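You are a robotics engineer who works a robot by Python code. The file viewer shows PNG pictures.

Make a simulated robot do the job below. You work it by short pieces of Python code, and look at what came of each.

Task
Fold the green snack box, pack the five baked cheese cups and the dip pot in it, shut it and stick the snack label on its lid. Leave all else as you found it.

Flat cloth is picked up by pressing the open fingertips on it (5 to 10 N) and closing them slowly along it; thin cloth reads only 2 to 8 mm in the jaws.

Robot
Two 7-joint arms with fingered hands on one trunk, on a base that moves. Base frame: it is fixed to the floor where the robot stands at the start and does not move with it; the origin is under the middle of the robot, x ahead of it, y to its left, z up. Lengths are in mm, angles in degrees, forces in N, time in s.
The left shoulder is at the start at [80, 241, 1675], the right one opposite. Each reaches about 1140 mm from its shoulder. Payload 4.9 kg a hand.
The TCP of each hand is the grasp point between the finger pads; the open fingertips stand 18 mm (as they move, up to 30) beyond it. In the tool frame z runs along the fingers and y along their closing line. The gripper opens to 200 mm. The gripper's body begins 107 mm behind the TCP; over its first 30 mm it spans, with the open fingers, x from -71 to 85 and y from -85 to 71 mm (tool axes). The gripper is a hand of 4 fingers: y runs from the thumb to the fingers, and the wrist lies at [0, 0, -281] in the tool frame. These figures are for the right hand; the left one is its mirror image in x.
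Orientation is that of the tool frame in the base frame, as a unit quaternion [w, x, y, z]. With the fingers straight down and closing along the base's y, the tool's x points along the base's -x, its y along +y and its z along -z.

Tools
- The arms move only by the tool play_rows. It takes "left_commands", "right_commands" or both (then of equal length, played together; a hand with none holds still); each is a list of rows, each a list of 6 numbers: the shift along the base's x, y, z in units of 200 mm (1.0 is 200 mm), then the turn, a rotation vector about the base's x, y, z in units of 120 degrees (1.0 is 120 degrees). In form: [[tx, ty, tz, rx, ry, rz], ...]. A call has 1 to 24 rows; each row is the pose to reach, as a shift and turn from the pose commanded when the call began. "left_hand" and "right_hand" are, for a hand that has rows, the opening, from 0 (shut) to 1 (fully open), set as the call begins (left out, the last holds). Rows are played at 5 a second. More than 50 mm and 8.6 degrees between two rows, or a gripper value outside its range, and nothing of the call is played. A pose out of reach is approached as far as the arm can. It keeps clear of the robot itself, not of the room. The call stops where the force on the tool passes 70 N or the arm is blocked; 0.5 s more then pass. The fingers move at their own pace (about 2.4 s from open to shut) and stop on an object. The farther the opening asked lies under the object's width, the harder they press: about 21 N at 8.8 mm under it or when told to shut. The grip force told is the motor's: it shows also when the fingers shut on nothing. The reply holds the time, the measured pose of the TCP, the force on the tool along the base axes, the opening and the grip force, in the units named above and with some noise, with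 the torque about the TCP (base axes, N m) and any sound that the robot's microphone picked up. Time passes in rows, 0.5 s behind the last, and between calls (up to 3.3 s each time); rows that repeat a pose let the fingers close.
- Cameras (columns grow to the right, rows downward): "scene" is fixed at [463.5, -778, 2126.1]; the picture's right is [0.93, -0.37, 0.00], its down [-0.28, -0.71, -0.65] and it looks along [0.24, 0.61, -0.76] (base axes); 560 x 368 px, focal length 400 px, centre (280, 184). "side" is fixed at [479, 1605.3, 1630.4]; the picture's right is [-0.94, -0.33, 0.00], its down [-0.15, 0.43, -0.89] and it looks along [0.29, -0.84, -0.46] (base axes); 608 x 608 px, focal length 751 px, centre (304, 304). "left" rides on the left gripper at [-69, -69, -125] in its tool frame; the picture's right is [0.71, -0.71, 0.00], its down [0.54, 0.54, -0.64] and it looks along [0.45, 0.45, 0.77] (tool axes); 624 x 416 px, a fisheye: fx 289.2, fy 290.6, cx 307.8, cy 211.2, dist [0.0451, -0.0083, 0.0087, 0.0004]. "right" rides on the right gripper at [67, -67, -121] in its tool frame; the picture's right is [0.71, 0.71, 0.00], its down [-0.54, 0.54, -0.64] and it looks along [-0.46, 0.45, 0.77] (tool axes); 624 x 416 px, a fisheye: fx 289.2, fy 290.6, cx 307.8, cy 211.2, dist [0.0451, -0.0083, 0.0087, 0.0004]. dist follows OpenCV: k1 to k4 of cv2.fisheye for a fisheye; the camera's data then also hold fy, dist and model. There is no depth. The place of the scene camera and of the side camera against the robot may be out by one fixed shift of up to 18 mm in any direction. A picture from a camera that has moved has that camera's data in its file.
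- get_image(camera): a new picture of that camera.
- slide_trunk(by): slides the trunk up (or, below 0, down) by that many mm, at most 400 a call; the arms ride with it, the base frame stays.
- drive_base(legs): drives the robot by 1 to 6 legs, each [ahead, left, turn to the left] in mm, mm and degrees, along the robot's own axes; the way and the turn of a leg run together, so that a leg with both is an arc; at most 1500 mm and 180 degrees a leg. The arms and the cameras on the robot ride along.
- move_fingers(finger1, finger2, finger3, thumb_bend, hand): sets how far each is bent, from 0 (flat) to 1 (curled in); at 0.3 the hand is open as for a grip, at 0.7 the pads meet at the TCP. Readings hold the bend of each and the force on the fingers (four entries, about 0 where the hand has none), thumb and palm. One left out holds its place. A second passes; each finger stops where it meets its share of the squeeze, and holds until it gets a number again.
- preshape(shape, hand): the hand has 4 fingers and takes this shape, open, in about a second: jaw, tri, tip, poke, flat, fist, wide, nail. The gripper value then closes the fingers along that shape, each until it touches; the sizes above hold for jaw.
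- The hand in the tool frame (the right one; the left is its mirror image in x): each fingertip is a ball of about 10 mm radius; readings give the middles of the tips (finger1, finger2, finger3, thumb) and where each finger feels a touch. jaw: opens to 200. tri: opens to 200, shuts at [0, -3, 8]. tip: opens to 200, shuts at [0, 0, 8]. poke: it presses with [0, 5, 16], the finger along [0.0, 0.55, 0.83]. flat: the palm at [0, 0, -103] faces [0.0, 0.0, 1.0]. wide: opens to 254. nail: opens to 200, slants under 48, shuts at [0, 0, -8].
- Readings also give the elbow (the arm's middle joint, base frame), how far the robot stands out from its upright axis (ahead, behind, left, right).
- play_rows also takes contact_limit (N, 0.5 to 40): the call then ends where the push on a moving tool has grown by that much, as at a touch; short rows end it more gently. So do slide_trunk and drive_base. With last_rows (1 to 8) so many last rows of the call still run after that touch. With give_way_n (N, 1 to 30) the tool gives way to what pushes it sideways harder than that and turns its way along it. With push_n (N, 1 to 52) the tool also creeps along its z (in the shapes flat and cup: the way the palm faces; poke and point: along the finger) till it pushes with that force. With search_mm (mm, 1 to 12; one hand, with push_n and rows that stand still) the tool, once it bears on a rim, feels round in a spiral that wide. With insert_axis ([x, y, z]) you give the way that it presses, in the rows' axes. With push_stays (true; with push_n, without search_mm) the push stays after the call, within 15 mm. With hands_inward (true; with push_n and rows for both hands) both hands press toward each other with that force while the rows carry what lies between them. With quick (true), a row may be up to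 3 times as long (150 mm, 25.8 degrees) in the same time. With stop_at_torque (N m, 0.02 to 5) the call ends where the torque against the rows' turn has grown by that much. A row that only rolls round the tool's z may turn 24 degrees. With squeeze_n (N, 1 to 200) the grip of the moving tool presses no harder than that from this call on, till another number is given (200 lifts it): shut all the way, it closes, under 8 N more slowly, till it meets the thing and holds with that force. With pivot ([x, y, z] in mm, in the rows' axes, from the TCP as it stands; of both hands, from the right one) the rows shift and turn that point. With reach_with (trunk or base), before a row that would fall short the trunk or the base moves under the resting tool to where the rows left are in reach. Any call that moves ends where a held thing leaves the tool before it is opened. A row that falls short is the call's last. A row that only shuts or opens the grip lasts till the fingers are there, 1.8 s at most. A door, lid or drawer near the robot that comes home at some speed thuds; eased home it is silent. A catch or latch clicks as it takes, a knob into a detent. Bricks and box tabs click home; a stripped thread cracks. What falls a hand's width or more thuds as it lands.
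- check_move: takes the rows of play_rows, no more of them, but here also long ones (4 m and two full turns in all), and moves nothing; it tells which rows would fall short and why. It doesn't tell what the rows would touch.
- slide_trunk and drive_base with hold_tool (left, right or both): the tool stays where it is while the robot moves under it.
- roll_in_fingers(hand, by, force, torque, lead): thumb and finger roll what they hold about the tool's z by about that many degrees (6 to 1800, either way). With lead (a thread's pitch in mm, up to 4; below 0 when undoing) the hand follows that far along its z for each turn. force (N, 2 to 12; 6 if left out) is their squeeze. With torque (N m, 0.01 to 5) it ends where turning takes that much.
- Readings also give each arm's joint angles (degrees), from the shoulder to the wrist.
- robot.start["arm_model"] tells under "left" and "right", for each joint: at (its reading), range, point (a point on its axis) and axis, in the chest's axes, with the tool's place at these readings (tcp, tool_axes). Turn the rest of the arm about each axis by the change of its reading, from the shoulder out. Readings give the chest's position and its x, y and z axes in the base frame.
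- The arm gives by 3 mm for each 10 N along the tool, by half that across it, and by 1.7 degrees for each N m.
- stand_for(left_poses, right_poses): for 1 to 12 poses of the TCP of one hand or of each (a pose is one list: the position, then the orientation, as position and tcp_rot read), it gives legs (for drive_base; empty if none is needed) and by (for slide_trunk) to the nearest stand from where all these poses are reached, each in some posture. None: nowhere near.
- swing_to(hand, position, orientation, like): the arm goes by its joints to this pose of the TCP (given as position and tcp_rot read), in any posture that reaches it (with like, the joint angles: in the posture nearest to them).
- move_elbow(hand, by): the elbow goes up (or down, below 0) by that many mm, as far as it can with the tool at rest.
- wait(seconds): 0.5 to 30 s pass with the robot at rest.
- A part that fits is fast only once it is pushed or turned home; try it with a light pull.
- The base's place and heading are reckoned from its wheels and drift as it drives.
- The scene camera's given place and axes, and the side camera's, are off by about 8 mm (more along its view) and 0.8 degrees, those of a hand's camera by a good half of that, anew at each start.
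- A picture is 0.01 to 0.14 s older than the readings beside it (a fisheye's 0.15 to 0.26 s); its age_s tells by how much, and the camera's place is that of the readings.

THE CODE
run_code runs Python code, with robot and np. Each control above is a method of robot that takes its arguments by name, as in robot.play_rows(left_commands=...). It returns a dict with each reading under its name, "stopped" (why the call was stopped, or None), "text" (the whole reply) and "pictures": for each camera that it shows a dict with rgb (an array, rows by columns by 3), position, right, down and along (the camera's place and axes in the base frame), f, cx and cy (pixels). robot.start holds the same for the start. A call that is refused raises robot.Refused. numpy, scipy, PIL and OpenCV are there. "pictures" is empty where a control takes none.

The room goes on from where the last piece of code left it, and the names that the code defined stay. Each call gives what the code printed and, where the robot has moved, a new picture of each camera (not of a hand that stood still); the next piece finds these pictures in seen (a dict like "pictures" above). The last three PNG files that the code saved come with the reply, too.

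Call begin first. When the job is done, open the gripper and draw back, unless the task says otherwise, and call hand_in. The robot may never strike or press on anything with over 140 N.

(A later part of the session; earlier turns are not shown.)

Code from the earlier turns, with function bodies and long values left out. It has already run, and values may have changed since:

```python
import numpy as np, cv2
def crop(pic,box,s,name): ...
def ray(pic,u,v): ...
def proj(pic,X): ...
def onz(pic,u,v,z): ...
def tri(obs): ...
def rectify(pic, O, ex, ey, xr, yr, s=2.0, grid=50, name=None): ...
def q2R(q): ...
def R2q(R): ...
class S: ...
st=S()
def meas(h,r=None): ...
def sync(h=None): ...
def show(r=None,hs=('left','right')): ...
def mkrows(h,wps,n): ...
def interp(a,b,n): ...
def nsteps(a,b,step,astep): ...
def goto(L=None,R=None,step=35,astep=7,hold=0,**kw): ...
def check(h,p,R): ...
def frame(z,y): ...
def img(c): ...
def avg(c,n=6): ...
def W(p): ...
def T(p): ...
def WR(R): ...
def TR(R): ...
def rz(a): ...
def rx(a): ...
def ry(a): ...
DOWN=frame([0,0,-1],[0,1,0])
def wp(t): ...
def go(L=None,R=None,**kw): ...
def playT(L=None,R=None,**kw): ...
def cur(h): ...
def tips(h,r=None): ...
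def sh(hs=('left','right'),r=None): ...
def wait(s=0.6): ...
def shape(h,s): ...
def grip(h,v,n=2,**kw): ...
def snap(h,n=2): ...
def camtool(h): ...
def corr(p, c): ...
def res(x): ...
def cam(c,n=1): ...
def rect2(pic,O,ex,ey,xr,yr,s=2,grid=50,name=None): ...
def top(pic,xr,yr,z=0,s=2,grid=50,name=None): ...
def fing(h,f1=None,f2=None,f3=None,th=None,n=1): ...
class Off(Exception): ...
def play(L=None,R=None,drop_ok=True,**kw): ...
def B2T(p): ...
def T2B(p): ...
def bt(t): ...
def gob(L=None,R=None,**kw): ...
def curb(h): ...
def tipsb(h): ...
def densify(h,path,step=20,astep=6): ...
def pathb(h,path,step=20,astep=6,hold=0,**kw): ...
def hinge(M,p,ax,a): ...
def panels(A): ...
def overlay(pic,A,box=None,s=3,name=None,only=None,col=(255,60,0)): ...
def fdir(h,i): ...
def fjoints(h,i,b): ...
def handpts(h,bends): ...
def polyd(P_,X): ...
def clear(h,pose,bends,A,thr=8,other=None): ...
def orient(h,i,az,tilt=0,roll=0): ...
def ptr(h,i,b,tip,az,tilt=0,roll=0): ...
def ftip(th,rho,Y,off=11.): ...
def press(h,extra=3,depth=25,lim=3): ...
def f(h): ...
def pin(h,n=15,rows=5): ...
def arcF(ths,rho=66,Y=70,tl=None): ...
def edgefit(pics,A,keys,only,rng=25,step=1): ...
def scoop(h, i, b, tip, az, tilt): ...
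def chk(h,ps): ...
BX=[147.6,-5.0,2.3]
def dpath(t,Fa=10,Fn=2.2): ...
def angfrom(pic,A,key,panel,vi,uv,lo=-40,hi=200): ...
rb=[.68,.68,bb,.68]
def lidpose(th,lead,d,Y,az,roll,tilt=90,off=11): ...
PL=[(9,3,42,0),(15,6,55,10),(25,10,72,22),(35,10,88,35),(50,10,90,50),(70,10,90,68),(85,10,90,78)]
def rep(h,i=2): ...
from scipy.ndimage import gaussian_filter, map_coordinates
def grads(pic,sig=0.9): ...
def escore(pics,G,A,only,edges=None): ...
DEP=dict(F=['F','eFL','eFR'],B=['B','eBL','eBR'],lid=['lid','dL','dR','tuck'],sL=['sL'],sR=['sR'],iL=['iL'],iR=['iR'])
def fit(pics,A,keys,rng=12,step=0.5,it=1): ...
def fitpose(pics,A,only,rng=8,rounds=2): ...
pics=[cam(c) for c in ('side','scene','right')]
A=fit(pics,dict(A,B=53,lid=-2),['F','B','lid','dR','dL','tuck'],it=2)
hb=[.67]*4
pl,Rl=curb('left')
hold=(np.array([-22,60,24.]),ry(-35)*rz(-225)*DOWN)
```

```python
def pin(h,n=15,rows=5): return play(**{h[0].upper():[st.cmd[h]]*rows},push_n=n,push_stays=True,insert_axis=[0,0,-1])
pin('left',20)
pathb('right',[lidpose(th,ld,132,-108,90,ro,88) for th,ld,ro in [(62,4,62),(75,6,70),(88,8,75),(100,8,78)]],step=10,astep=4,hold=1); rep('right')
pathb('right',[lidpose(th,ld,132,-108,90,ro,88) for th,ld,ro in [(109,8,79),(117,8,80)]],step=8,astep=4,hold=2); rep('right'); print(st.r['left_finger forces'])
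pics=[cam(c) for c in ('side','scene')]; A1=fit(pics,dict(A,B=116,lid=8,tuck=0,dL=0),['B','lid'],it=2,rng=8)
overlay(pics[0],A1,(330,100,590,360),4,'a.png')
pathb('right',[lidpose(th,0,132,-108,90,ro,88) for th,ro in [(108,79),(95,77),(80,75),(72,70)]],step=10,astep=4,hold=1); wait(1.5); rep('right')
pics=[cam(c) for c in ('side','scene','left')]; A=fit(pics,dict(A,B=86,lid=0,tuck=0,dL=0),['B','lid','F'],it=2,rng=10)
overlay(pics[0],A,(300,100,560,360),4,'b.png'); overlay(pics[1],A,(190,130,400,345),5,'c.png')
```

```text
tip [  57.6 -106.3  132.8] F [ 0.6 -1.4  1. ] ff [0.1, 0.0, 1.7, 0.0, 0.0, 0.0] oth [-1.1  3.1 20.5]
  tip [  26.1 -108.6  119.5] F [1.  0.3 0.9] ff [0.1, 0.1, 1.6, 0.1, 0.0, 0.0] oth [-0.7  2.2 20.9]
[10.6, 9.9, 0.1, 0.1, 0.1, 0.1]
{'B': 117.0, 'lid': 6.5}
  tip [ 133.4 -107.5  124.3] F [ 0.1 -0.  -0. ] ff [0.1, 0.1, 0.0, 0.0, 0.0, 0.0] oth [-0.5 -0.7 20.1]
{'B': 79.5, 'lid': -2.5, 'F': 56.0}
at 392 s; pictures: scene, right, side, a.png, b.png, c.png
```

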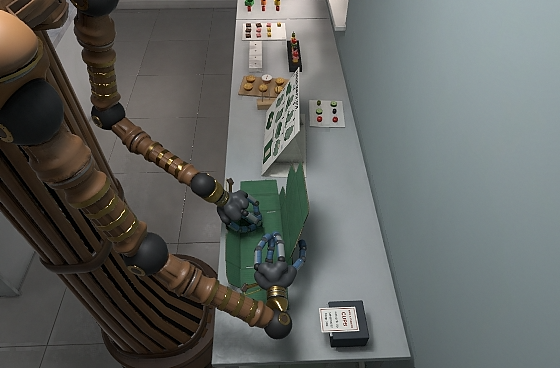

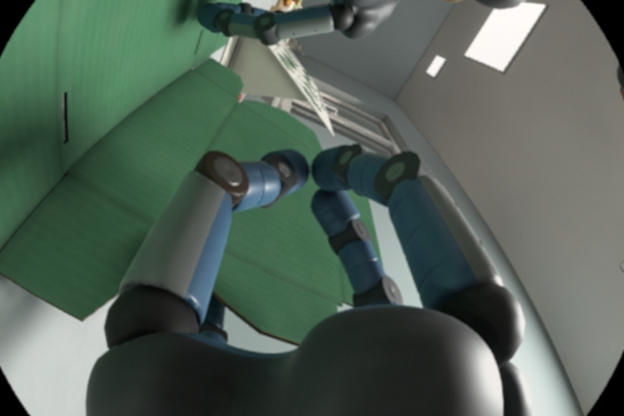

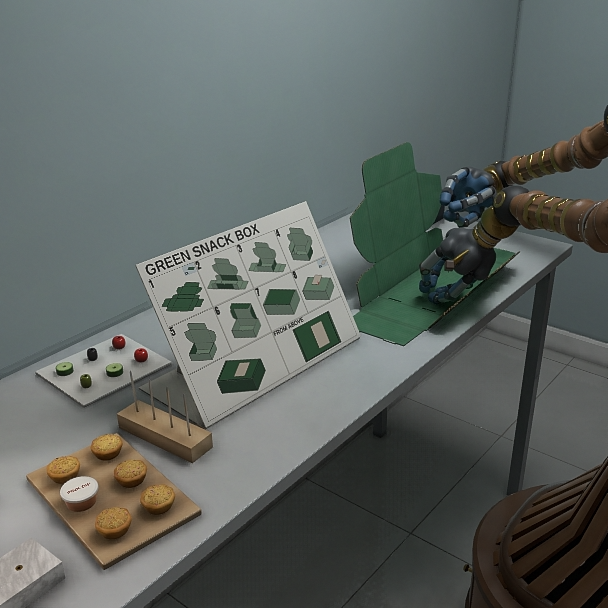

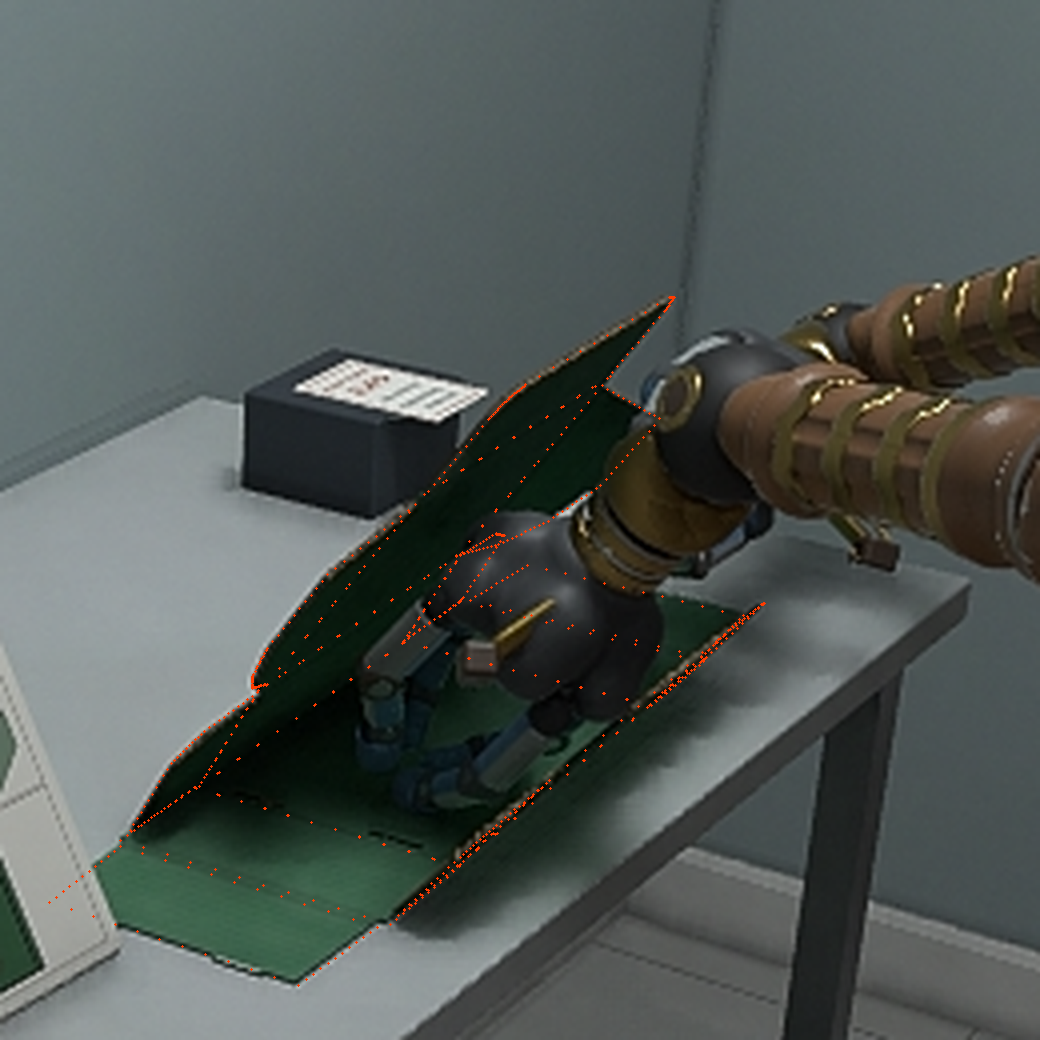

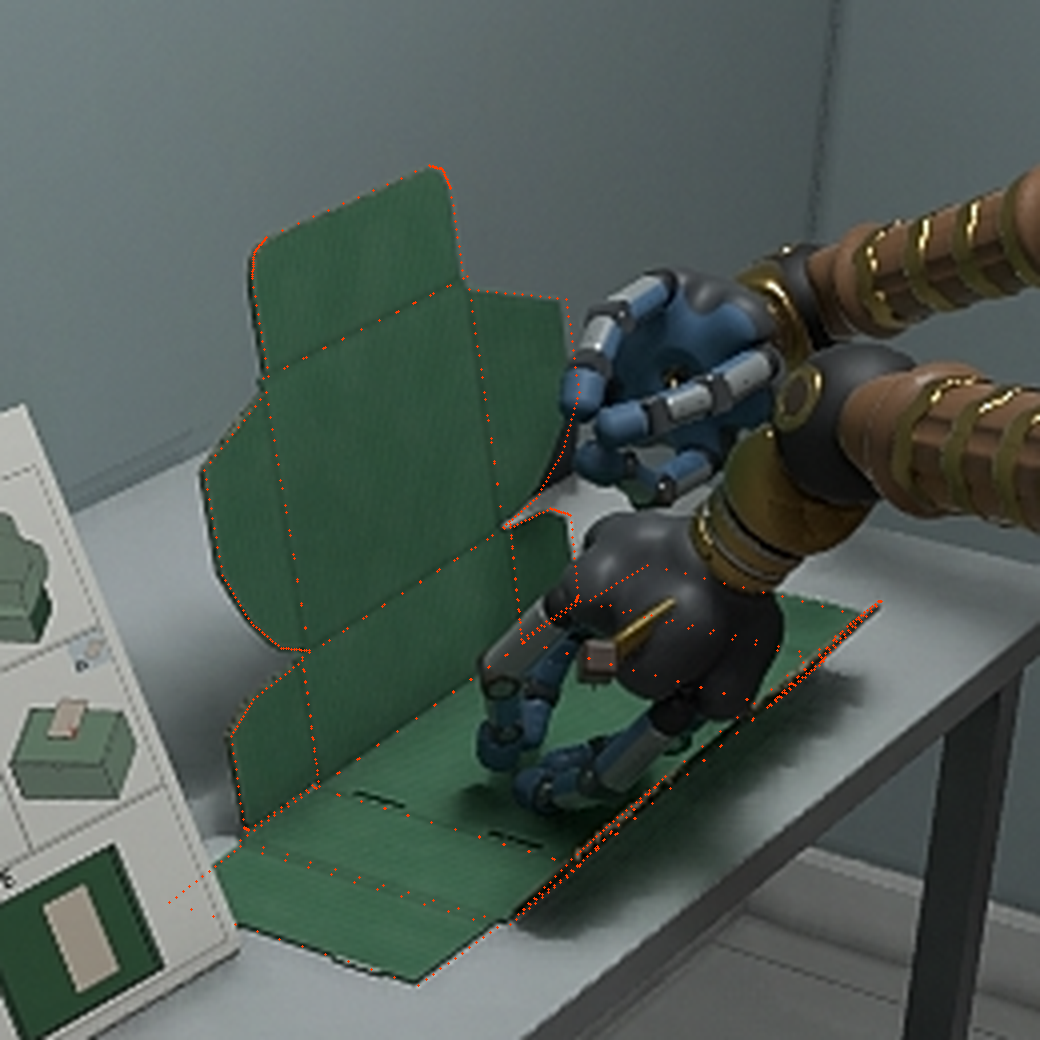

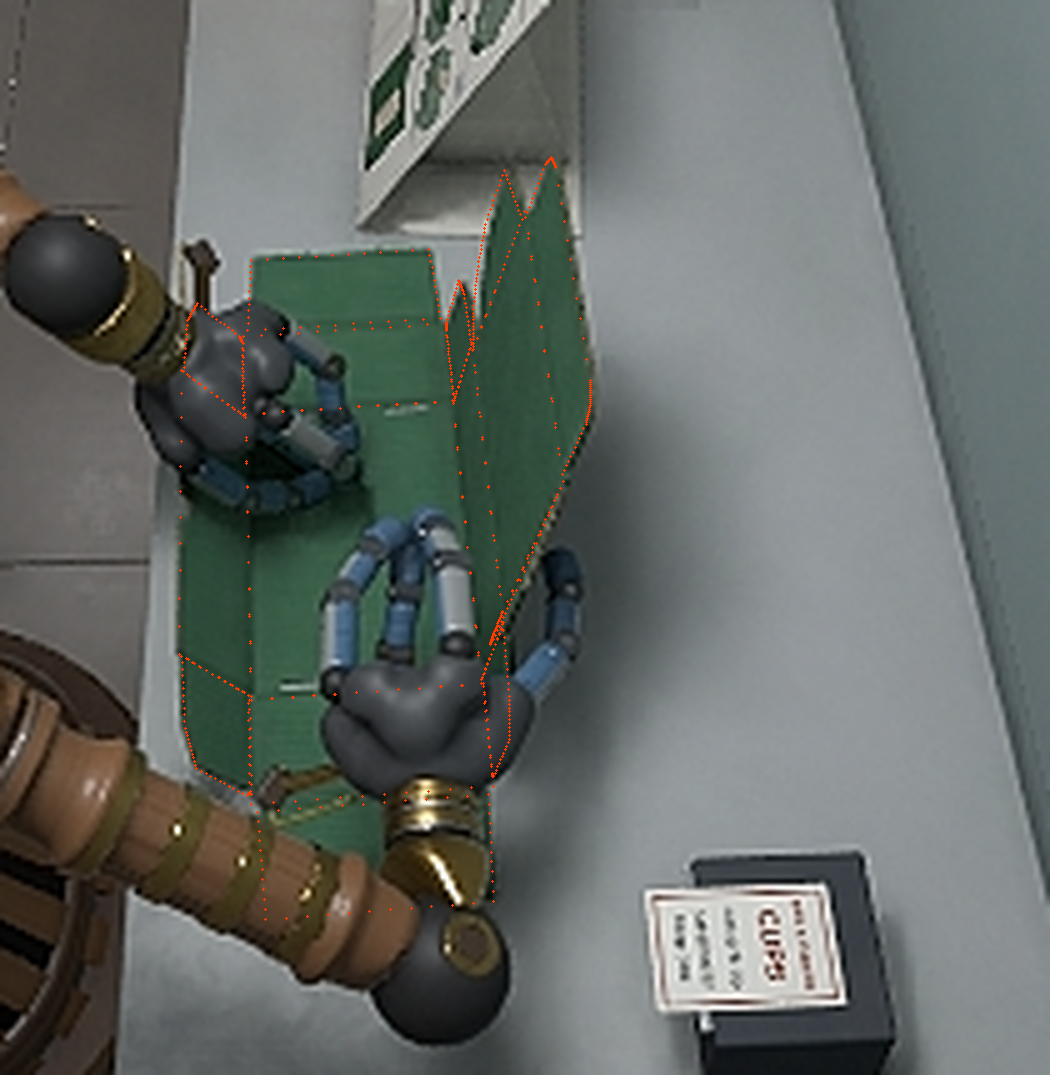

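```python
hb=[.67]*4
for xt,tl in [(-22,35),(-22,42),(-30,40),(-15,48),(-25,45)]:
    hold=(np.array([xt,60,25.]),ry(-tl)*rz(-225)*DOWN); Aa=dict(A,B=127,lid=6,tuck=1)
    print(xt,tl,clear('left',hold,hb,Aa,thr=10),chk('left',hold))
for ro in (80,85,90):
    ps=lidpose(127,6,132,-108,90,ro,88); print(ro,clear('right',ps,rb,Aa,thr=15,other=('left',hold,hb)),chk('right',ps))
```

```text
-22 35 f1.2-base:-1 f2.2-base:-1 f1.0-F:10 f2.0-F:10 body-lid:-19 f3.0-lid:3 f4.0-lid:3 body-tuck:4 neck-tuck:-0 body-dL:4 f4.0-dL:9 f1.2-table:1 f2.2-table:1 every row is in reach
-22 42 f1.2-base:-1 f2.2-base:-1 body-F:0 f1.0-F:-2 f2.0-F:-2 body-lid:-4 body-tuck:6 f1.2-table:0 f2.2-table:0 every row is in reach
-30 40 f1.2-base:-1 f2.2-base:-1 body-F:6 f1.0-F:-4 f2.0-F:-4 body-lid:-2 body-tuck:4 f1.2-table:0 f2.2-table:0 every row is in reach
-15 48 f1.1-base:-2 f2.1-base:-2 body-F:-11 f1.0-F:-5 f2.0-F:-5 body-lid:4 f1.1-table:-0 f2.1-table:-0 every row is in reach
-25 45 f1.2-base:-2 f2.2-base:-2 body-F:-1 f1.0-F:-9 f2.0-F:-9 body-lid:5 f1.2-table:0 f2.2-table:0 every row is in reach
80 f2.1-lid:9 f3.2-lid:-0 f2.1-tuck:11 f4.0-eFR:12 f2.1-dR:4 f3.2-dR:0 every row is in reach
85 f3.2-lid:-0 f4.0-eFR:9 f2.1-dR:7 f3.2-dR:0 every row is in reach
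90 f3.2-lid:-0 f4.0-eFR:7 f2.1-dR:11 f3.2-dR:0 every row is in reach
at 392 s; pictures: scene, side
```

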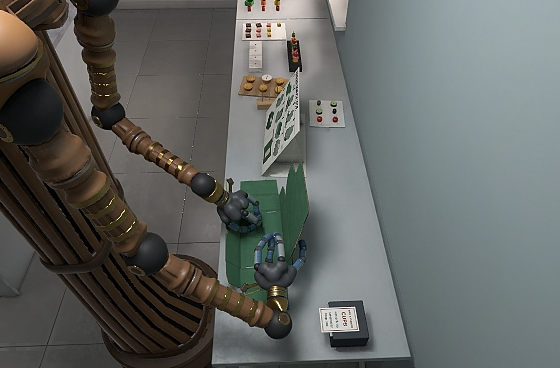

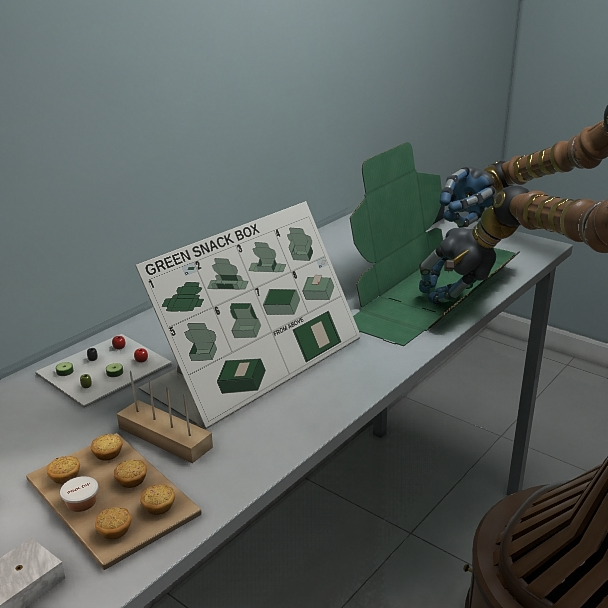

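```python
sync('left'); pl,Rl=curb('left')
pathb('left',[(np.array([-27,60,pl[2]]),ry(-45)*rz(-225)*DOWN)],step=3,astep=2,hold=3,push_n=16,push_stays=True,insert_axis=[0,0,-1]); sh(['left'])
pathb('right',[lidpose(th,ld,132,-108,90,ro,88) for th,ld,ro in [(88,6,75),(100,6,78),(112,6,82),(125,6,85)]],step=10,astep=4,hold=2); rep('right'); print(st.r['left_finger forces'])
pics=[cam(c) for c in ('side','scene')]; A1=fit(pics,dict(A,B=124,lid=6,tuck=0,dL=0),['B','lid'],it=2,rng=6)
overlay(pics[0],A1,(330,100,590,360),4,'a.png')
for i in range(3): wait(2); print(st.r['right_mean force'],st.r['right_finger forces'][2])
pathb('right',[lidpose(th,0,132,-108,90,ro,88) for th,ro in [(112,82),(95,77),(80,75),(75,70)]],step=10,astep=4,hold=1); wait(1.5); rep('right')
pics=[cam(c) for c in ('side','scene','left')]; A=fit(pics,dict(A,B=88,lid=-1,tuck=0,dL=0),['B','lid','F'],it=2,rng=10)
overlay(pics[0],A,(300,100,560,360),4,'b.png'); overlay(pics[1],A,(190,130,400,345),5,'c.png')
```

```text
t 394.6 stopped None
  left p [120.1  54.9  28.8] z [0.71, 0.03, -0.71] F [ 2.3 -1.8 16.3] w 15.8 ff [8.9, 7.1, 0.0, 0.1, 0.1, 0.0] j [-21, -22, -15, 94, -47, -43, -73]
     tips [[115.9, 68.0, 14.2], [117.3, 41.3, 14.8], [135.8, 41.9, 31.5], [134.2, 68.7, 32.3]]
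  tip [   6.7 -105.8  111. ] F [ 0.9 -0.4  1. ] ff [0.1, 0.1, 1.2, 0.0, 0.1, 0.0] oth [ 1.6 -1.5 16. ]
[7.9, 8.1, 0.0, 0.0, 0.0, 0.0]
{'B': 124.0, 'lid': 9.5}
[0.71, -0.42, 0.82] 0.9
[0.71, -0.17, 0.76] 1.3
[0.64, -0.28, 0.54] 0.9
  tip [ 126.1 -108.6  126.7] F [-0.2 -0.1  0.2] ff [0.0, 0.1, 0.0, 0.0, 0.1, 0.1] oth [ 0.4 -0.3 16.3]
{'B': 91.5, 'lid': -2.5, 'F': 47.5}
at 411 s; pictures: scene, right, left, side, a.png, b.png, c.png
```

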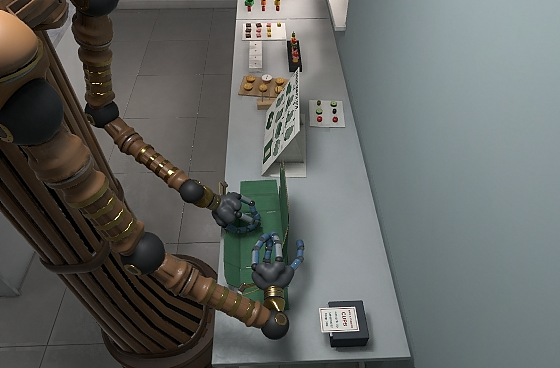

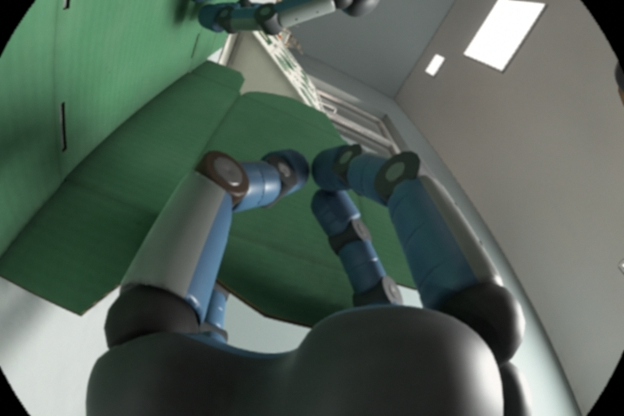

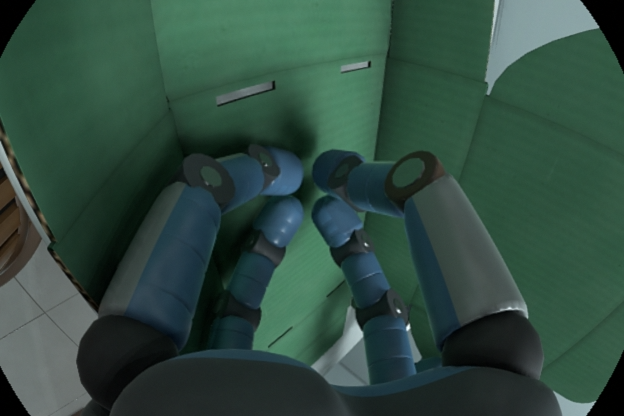

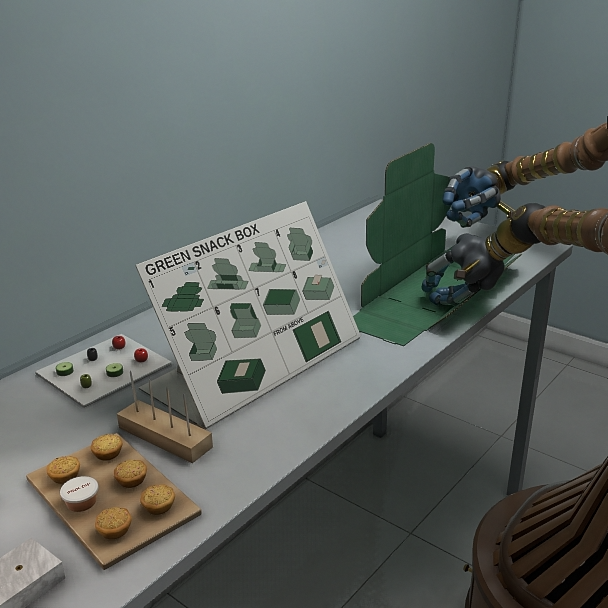

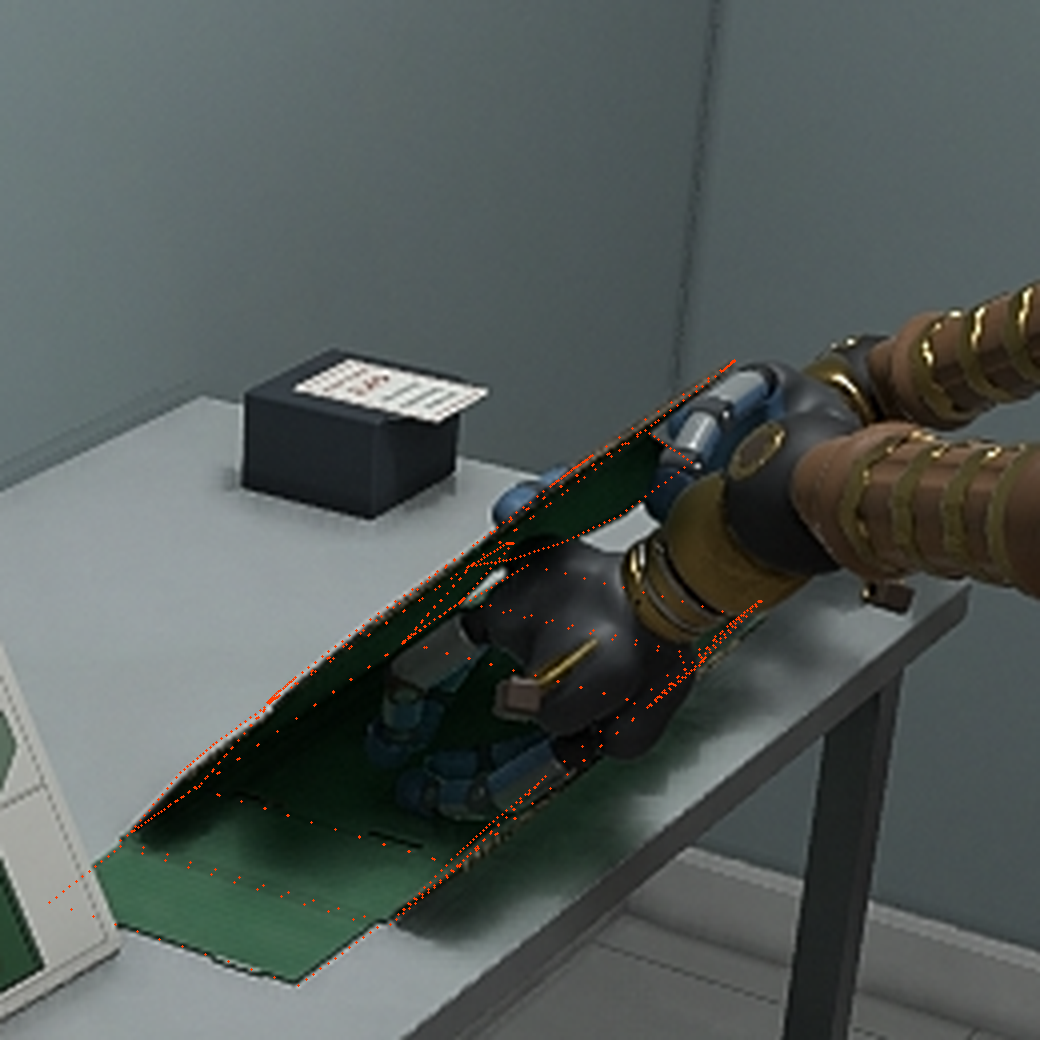

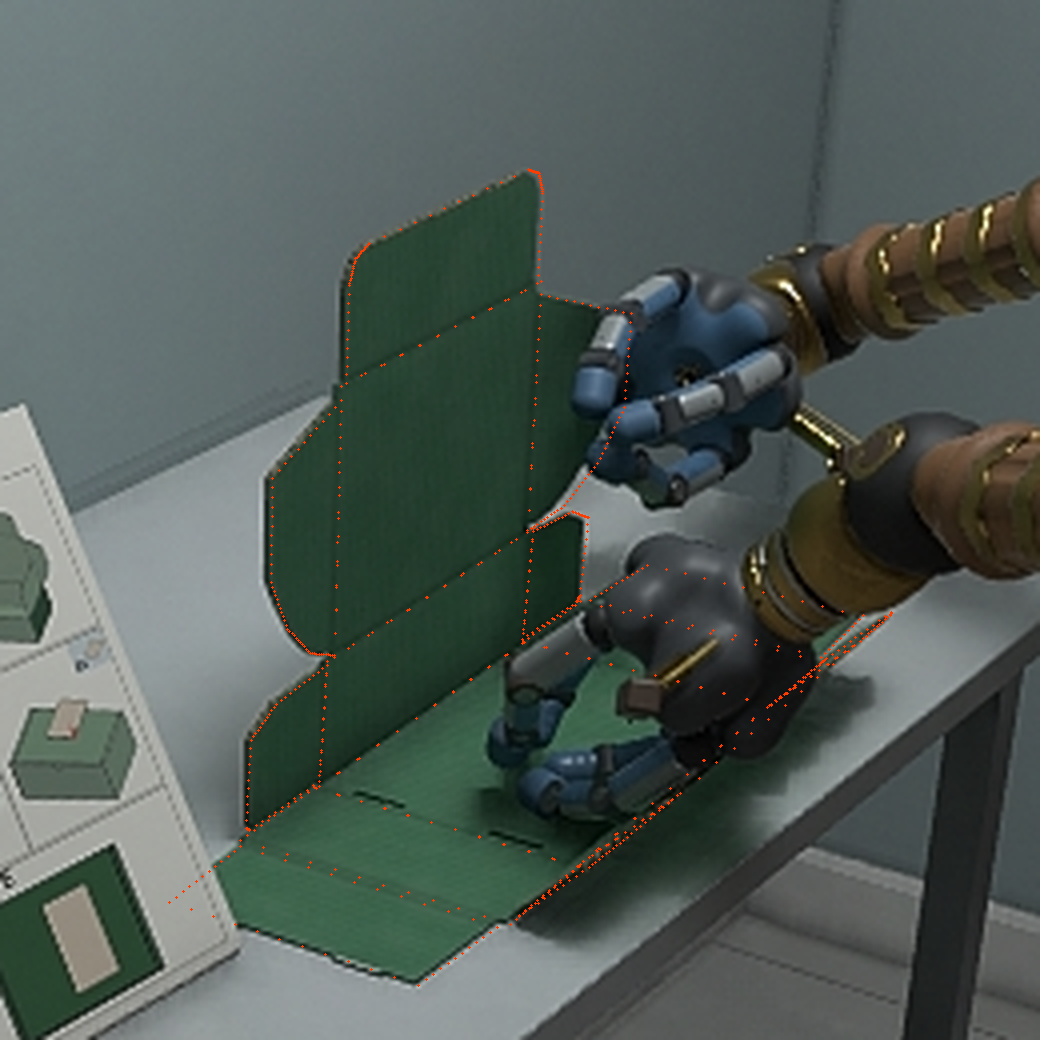

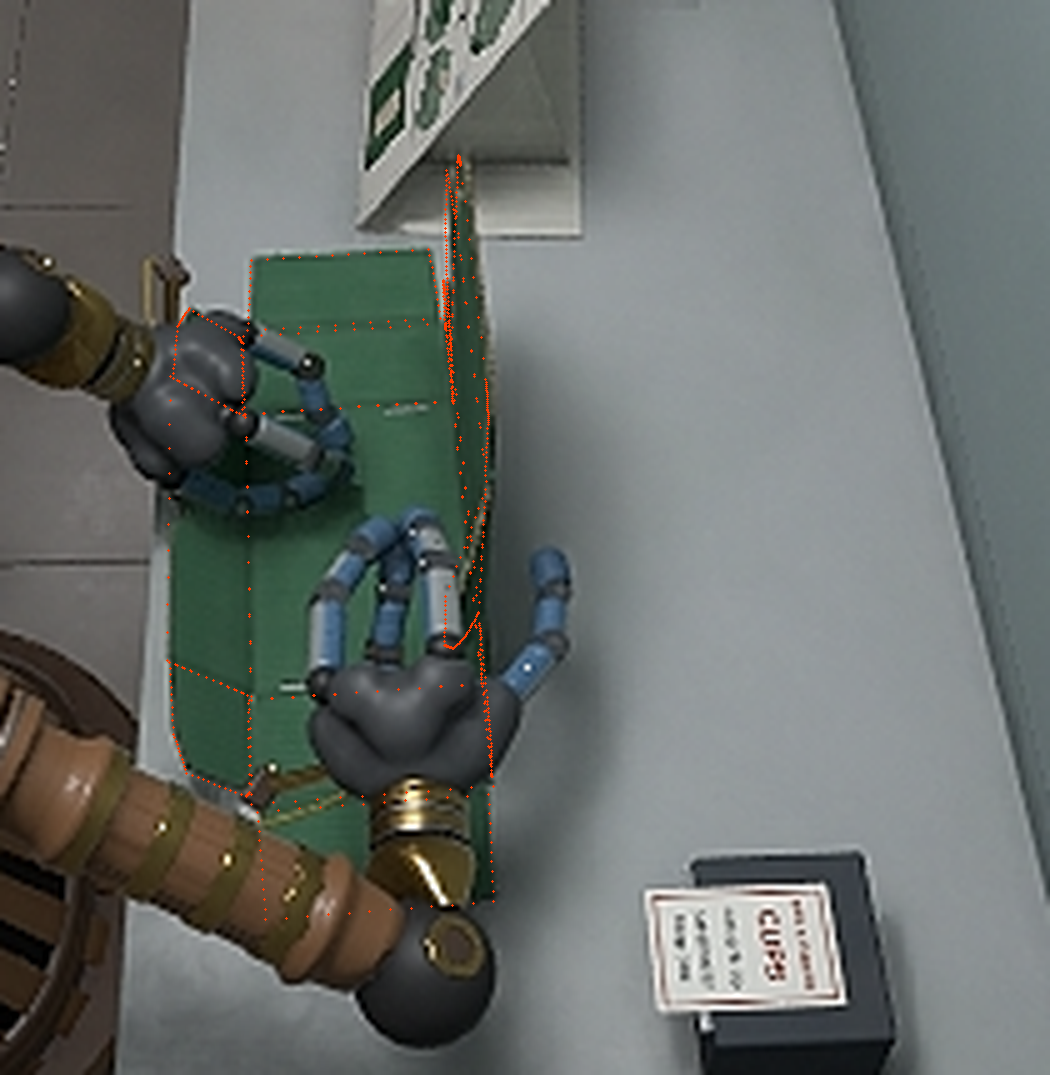

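```python
pr,Rr=curb('right'); pathb('right',[(pr+[-8,-5,0],Rr),(pr+[-8,-130,15],Rr)],step=15)
sync('left'); pl,Rl=curb('left')
pathb('left',[(np.array([-22,60,pl[2]]),ry(-30)*rz(-225)*DOWN)],step=3,astep=3,push_n=10,insert_axis=[0,0,-1])
pl,Rl=curb('left'); gob(L=(pl+[0,0,25],Rl))
hold=(np.array([32,40,22.]),ry(-8)*rz(-225)*DOWN); hb=[.67]*4
gob(L=(hold[0]+[0,0,18],hold[1]),step=15); wait(); sync()
pics=[cam(c) for c in ('side','scene','right','left')]; A=fit(pics,dict(A,F=55),['B','lid','F','dR'],it=2,rng=8)
print(clear('left',hold,hb,dict(A,F=124),thr=15))
rb=[.68,.68,.1,.68]
for t in (50,70,90,110,126):
    ps=ptr('right',2,.1,ftip(t,66,-10),30,8); print(t,clear('right',ps,rb,dict(A,F=t),thr=15,other=('left',hold,hb)),chk('right',ps))
```

```text
{'B': 89.0, 'lid': -1.0, 'F': 47.5, 'dR': 23.0}
f1.2-base:0 f2.2-base:0 f3.2-base:4 f4.2-base:4 f1.0-F:11 f2.0-F:11 f3.0-B:6 f4.0-B:6 body-lid:2 f3.0-lid:7 f4.0-lid:7 f1.2-table:2 f2.2-table:2 f3.2-table:5 f4.2-table:5
50 f3.2-F:-2 right hand would fall short: row 1 (row 1: joint 3 at its end (1 is at the shoulder); short by 94.0 mm and 26.0 degrees; another posture of the arm reaches the last pose; with reach_with the robot looks for a place from which the rows are in reach)
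70 f3.2-F:-0 right hand would fall short: row 1 (row 1: joint 3 at its end (1 is at the shoulder); short by 75.0 mm and 23.0 degrees; another posture of the arm reaches the last pose; with reach_with the robot looks for a place from which the rows are in reach)
90 f3.2-F:-0 right hand would fall short: row 1 (row 1: joint 3 at its end (1 is at the shoulder); short by 54.0 mm and 16.0 degrees; another posture of the arm reaches the last pose; with reach_with the robot looks for a place from which the rows are in reach)
110 f3.2-F:-0 right hand would fall short: row 1 (row 1: joint 3 at its end (1 is at the shoulder); short by 26.0 mm and 8.0 degrees; another posture of the arm reaches the last pose; with reach_with the robot looks for a place from which the rows are in reach)
126 f3.2-F:-0 f4.2-table:15 f3.2-other:8 every row is in reach
at 418 s; pictures: scene, right, left, side
```

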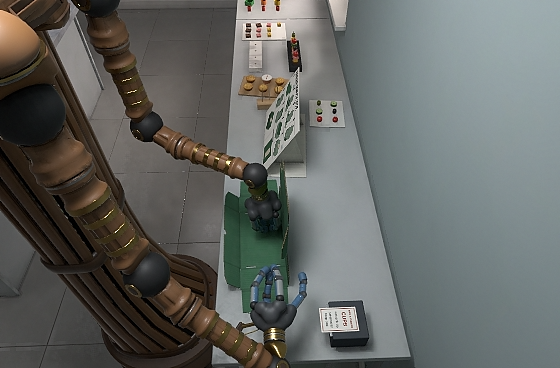

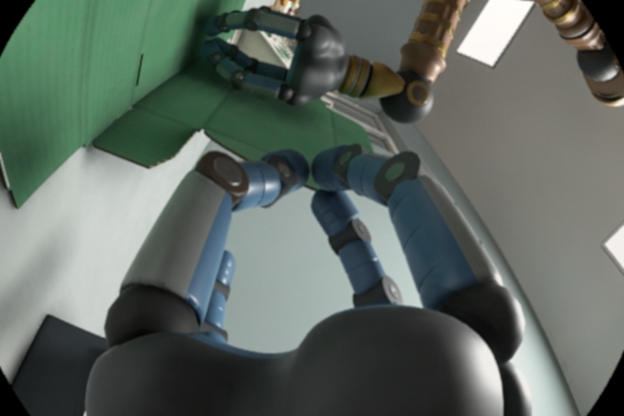

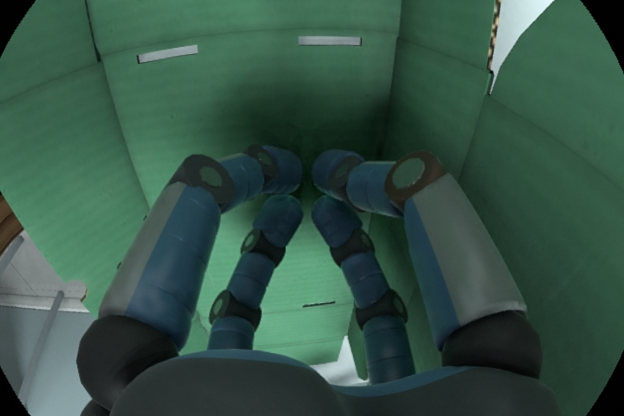

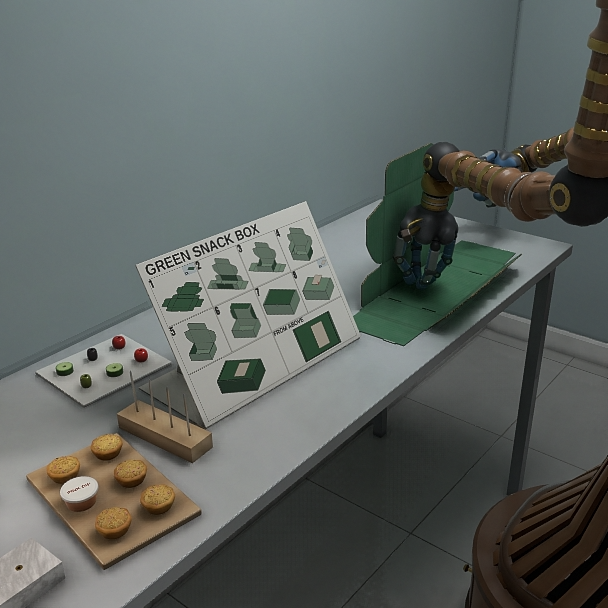

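```python
gob(L=(hold[0]+[-3,0,8],hold[1])); press('left',2); pin('left',22)
pr,Rr=curb('right'); gob(R=(pr+[-40,-30,30],Rr))
gob(R=([-90,-330,150],orient('right',2,50,25))); fing('right',None,None,.1,None); wait(); sync('right'); sh()
for az,tl in [(50,10),(55,15)]:
  for t in (42,70,90,110,126):
    ps=ptr('right',2,.1,ftip(t,66,-40),az,tl); print(az,t,clear('right',ps,rb,dict(A,F=t),thr=15,other=('left',hold,hb)),chk('right',ps))
```

```text
>> stopped in row 5 (left hand): the force on the tool changed by as much as was asked
touch at [175.3  35.9  24.2]
t 431.1 stopped None
  left p [176.9  35.4  22. ] z [0.13, 0.01, -0.99] F [-2.2  1.2 21.8] w 16.6 ff [11.4, 9.9, 0.1, 0.0, 0.0, 0.0] j [-20, -1, -8, 87, -4, -80, -105]
     tips [[163.6, 47.1, 12.5], [166.7, 21.4, 12.7], [191.1, 22.4, 14.9], [190.1, 49.2, 15.9]]
  right p [  70.9 -338.   150.9] z [0.26, 0.33, -0.91] F [ 0.1 -0.  -0.3] w 6.2 ff [0.1, 0.1, 0.0, 0.1, 0.0, 0.0] j [100, 66, -138, 118, 50, -41, -107]
     tips [[64.0, -346.5, 137.7], [60.8, -326.1, 143.6], [145.4, -243.1, 217.6], [85.4, -344.2, 142.5]]
50 42 f3.2-F:-5 right hand would fall short: row 1 (row 1: joint 1, 3 at its end (1 is at the shoulder); short by 166.0 mm and 9.0 degrees; another posture of the arm reaches the last pose; with reach_with the robot looks for a place from which the rows are in reach
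50 70 f3.2-F:-0 right hand would fall short: row 1 (row 1: joint 1, 3 at its end (1 is at the shoulder); short by 136.0 mm and 8.0 degrees; another posture of the arm reaches the last pose; with reach_with the robot looks for a place from which the rows are in reach
50 90 f3.2-F:-0 right hand would fall short: row 1 (row 1: joint 1, 3 at its end (1 is at the shoulder); short by 109.0 mm and 7.0 degrees; another posture of the arm reaches the last pose; with reach_with the robot looks for a place from which the rows are in reach
50 110 f3.2-F:-0 f1.2-table:14 right hand would fall short: row 1 (row 1: joint 3 at its end (1 is at the shoulder); short by 81.0 mm and 5.0 degrees; another posture of the arm reaches the last pose; with reach_with the robot looks for a place from which the rows are in reach)
50 126 f3.2-F:-0 f1.2-table:7 f2.2-table:9 f4.2-table:9 every row is in reach
55 42 f3.2-F:-5 right hand would fall short: row 1 (row 1: joint 1, 3 at its end (1 is at the shoulder); short by 160.0 mm and 7.0 degrees; another posture of the arm reaches the last pose; with reach_with the robot looks for a place from which the rows are in reach
55 70 f3.2-F:-0 f4.2-table:8 right hand would fall short: row 1 (row 1: joint 1, 3 at its end (1 is at the shoulder); short by 130.0 mm and 5.0 degrees; another posture of the arm reaches the last pose; with reach_with the robot looks for a place from which the rows are in reach
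55 90 f3.2-F:-0 f1.2-table:10 f4.2-table:4 right hand would fall short: row 1 (row 1: joint 1, 3 at its end (1 is at the shoulder); short by 104.0 mm and 4.0 degrees; another posture of the arm reaches the last pose; with reach_with the robot looks for a place from which the rows are in reach
55 110 f3.2-F:-0 f1.2-table:-0 f2.2-table:4 f4.2-table:4 right hand would fall short: row 1 (row 1: joint 3 at its end (1 is at the shoulder); short by 77.0 mm and 4.0 degrees; another posture of the arm reaches the last pose; with reach_with the robot looks for a place from which the rows are in reach)
55 126 f3.2-F:-0 f1.2-table:-6 f2.2-table:-2 f4.2-table:-2 right hand would fall short: row 1 (row 1: joint 3 at its end (1 is at the shoulder); short by 20.0 mm and 1.0 degrees; another posture of the arm reaches the last pose; with reach_with the robot looks for a place from which the rows are in reach)
at 431 s; pictures: scene, right, left, side
```

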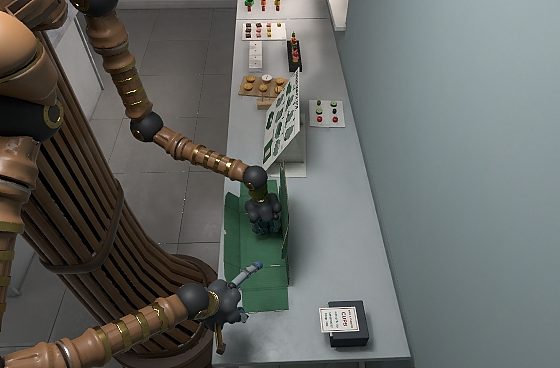

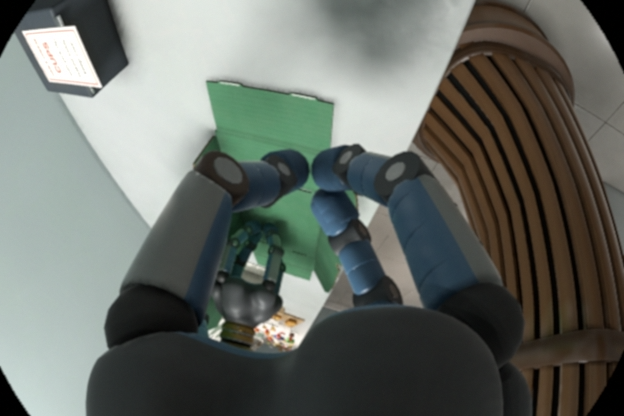

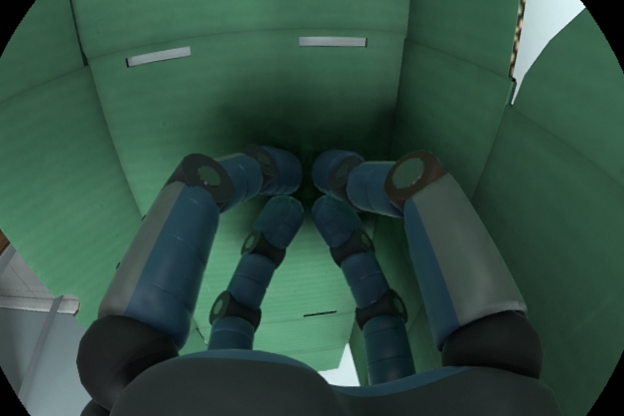

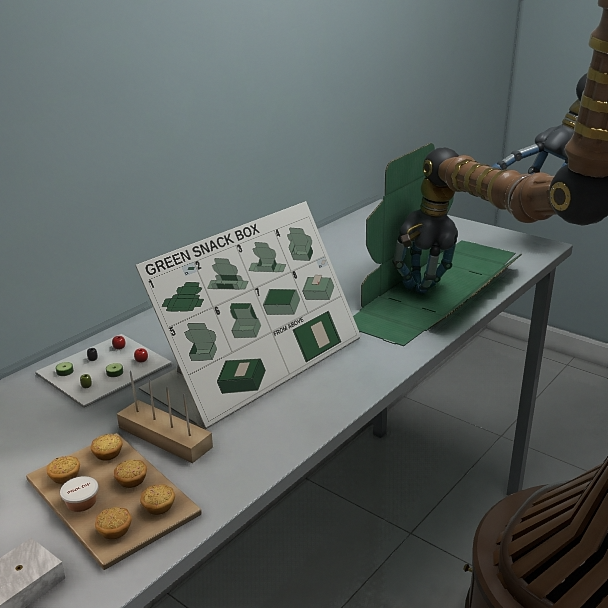

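```python
def swing(h,ps,like):
    ps=bt(ps); st.r=robot.swing_to(hand=h,position=[float(v) for v in W(ps[0])],orientation=R2q(WR(ps[1])),like=like); s_=st.r['stopped']; wait(); sync(h)
    print('swing',s_,np.round(st.r[h+'_joint angles']).tolist(),'elbow',T(st.r[h+'_elbow']))
print(T(st.r['right_elbow']))
swing('right',([-110,-330,150],orient('right',2,50,25)),[25,-15,0,110,20,-75,-130])
for az,tl in [(45,8)]:
  for t in (42,70,90,110,126):
    ps=ptr('right',2,.1,ftip(t,66,-40),az,tl); print(az,t,clear('right',ps,rb,dict(A,F=t),thr=15,other=('left',hold,hb)),chk('right',ps))
```

```text
[-299.5 -638.3  607.7]
swing None [2.0, -23.0, 25.0, 119.0, 34.0, -91.0, -164.0] elbow [-395.6 -255.3  389.3]
45 42 f3.2-F:-5 every row is in reach
45 70 f3.2-F:-0 every row is in reach
45 90 f3.2-F:-0 every row is in reach
45 110 f3.2-F:-0 every row is in reach
45 126 f3.2-F:-0 f1.2-table:12 f2.2-table:14 f4.2-table:14 every row is in reach
at 441 s; pictures: scene, right, side
```

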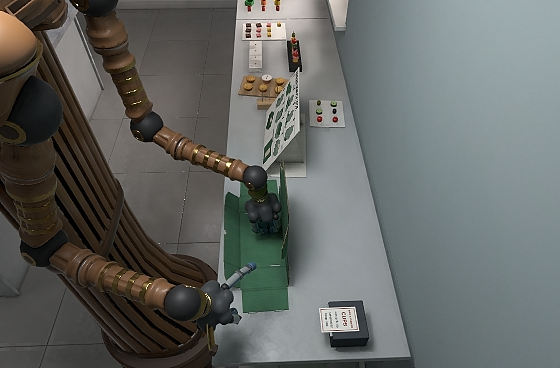

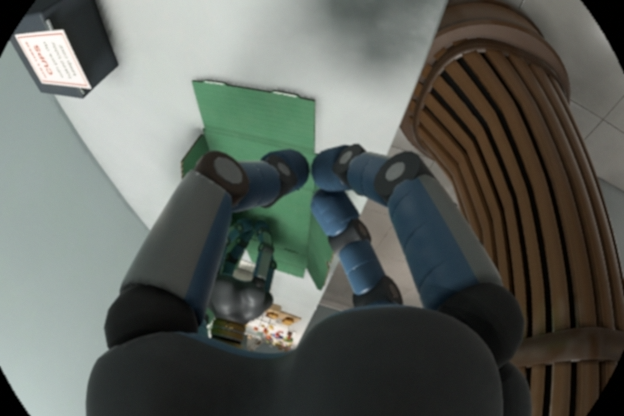

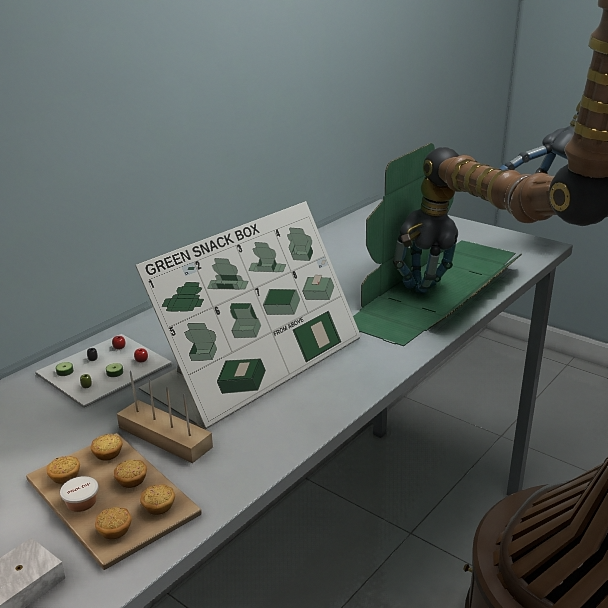

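```python
pathb('right',[ptr('right',2,.1,t,45,8) for t in ([-170,-120,150],[-180,-50,60],[-165,-40,38])],step=25); wait(); sync('right')
def fp(t,Y=-40): return ptr('right',2,.1,ftip(t,66,Y),45,8)
pathb('right',[fp(t) for t in (45,55,65,75,85,95,105,115,127)],step=8,hold=2); rep('right')
pics=[cam(c) for c in ('side','scene','right')]; A1=fit(pics,dict(A,F=121),['F'],rng=8)
overlay(pics[0],A1,(330,180,590,360),4,'a.png',only=['base','F','eFL','eFR'])
wait(4)
pathb('right',[fp(t) for t in (115,105,95,85,72)],step=8,hold=1); wait(1.5); rep('right')
pics=[cam(c) for c in ('side','scene','right','left')]; A=fit(pics,dict(A,F=88),['F','B'],rng=10)
overlay(pics[0],A,(330,180,590,360),4,'b.png',only=['base','F','eFL','eFR']); overlay(pics[1],A,(190,130,400,345),5,'c.png')
```

```text
tip [-54.1 -39.2  60.3] F [-3.8  0.7  1.1] ff [0.0, 0.0, 3.6, 0.0, 0.0, 0.0] oth [-0.3 -0.2 21.3]
{'F': 127.0}
  tip [-114.1  -41.    60.1] F [ 0.1 -0.1  0. ] ff [0.1, 0.0, 0.0, 0.0, 0.1, 0.1] oth [-1.   0.3 22.9]
{'F': 95.0, 'B': 88.5}
at 459 s; pictures: scene, right, side, a.png, b.png, c.png
```

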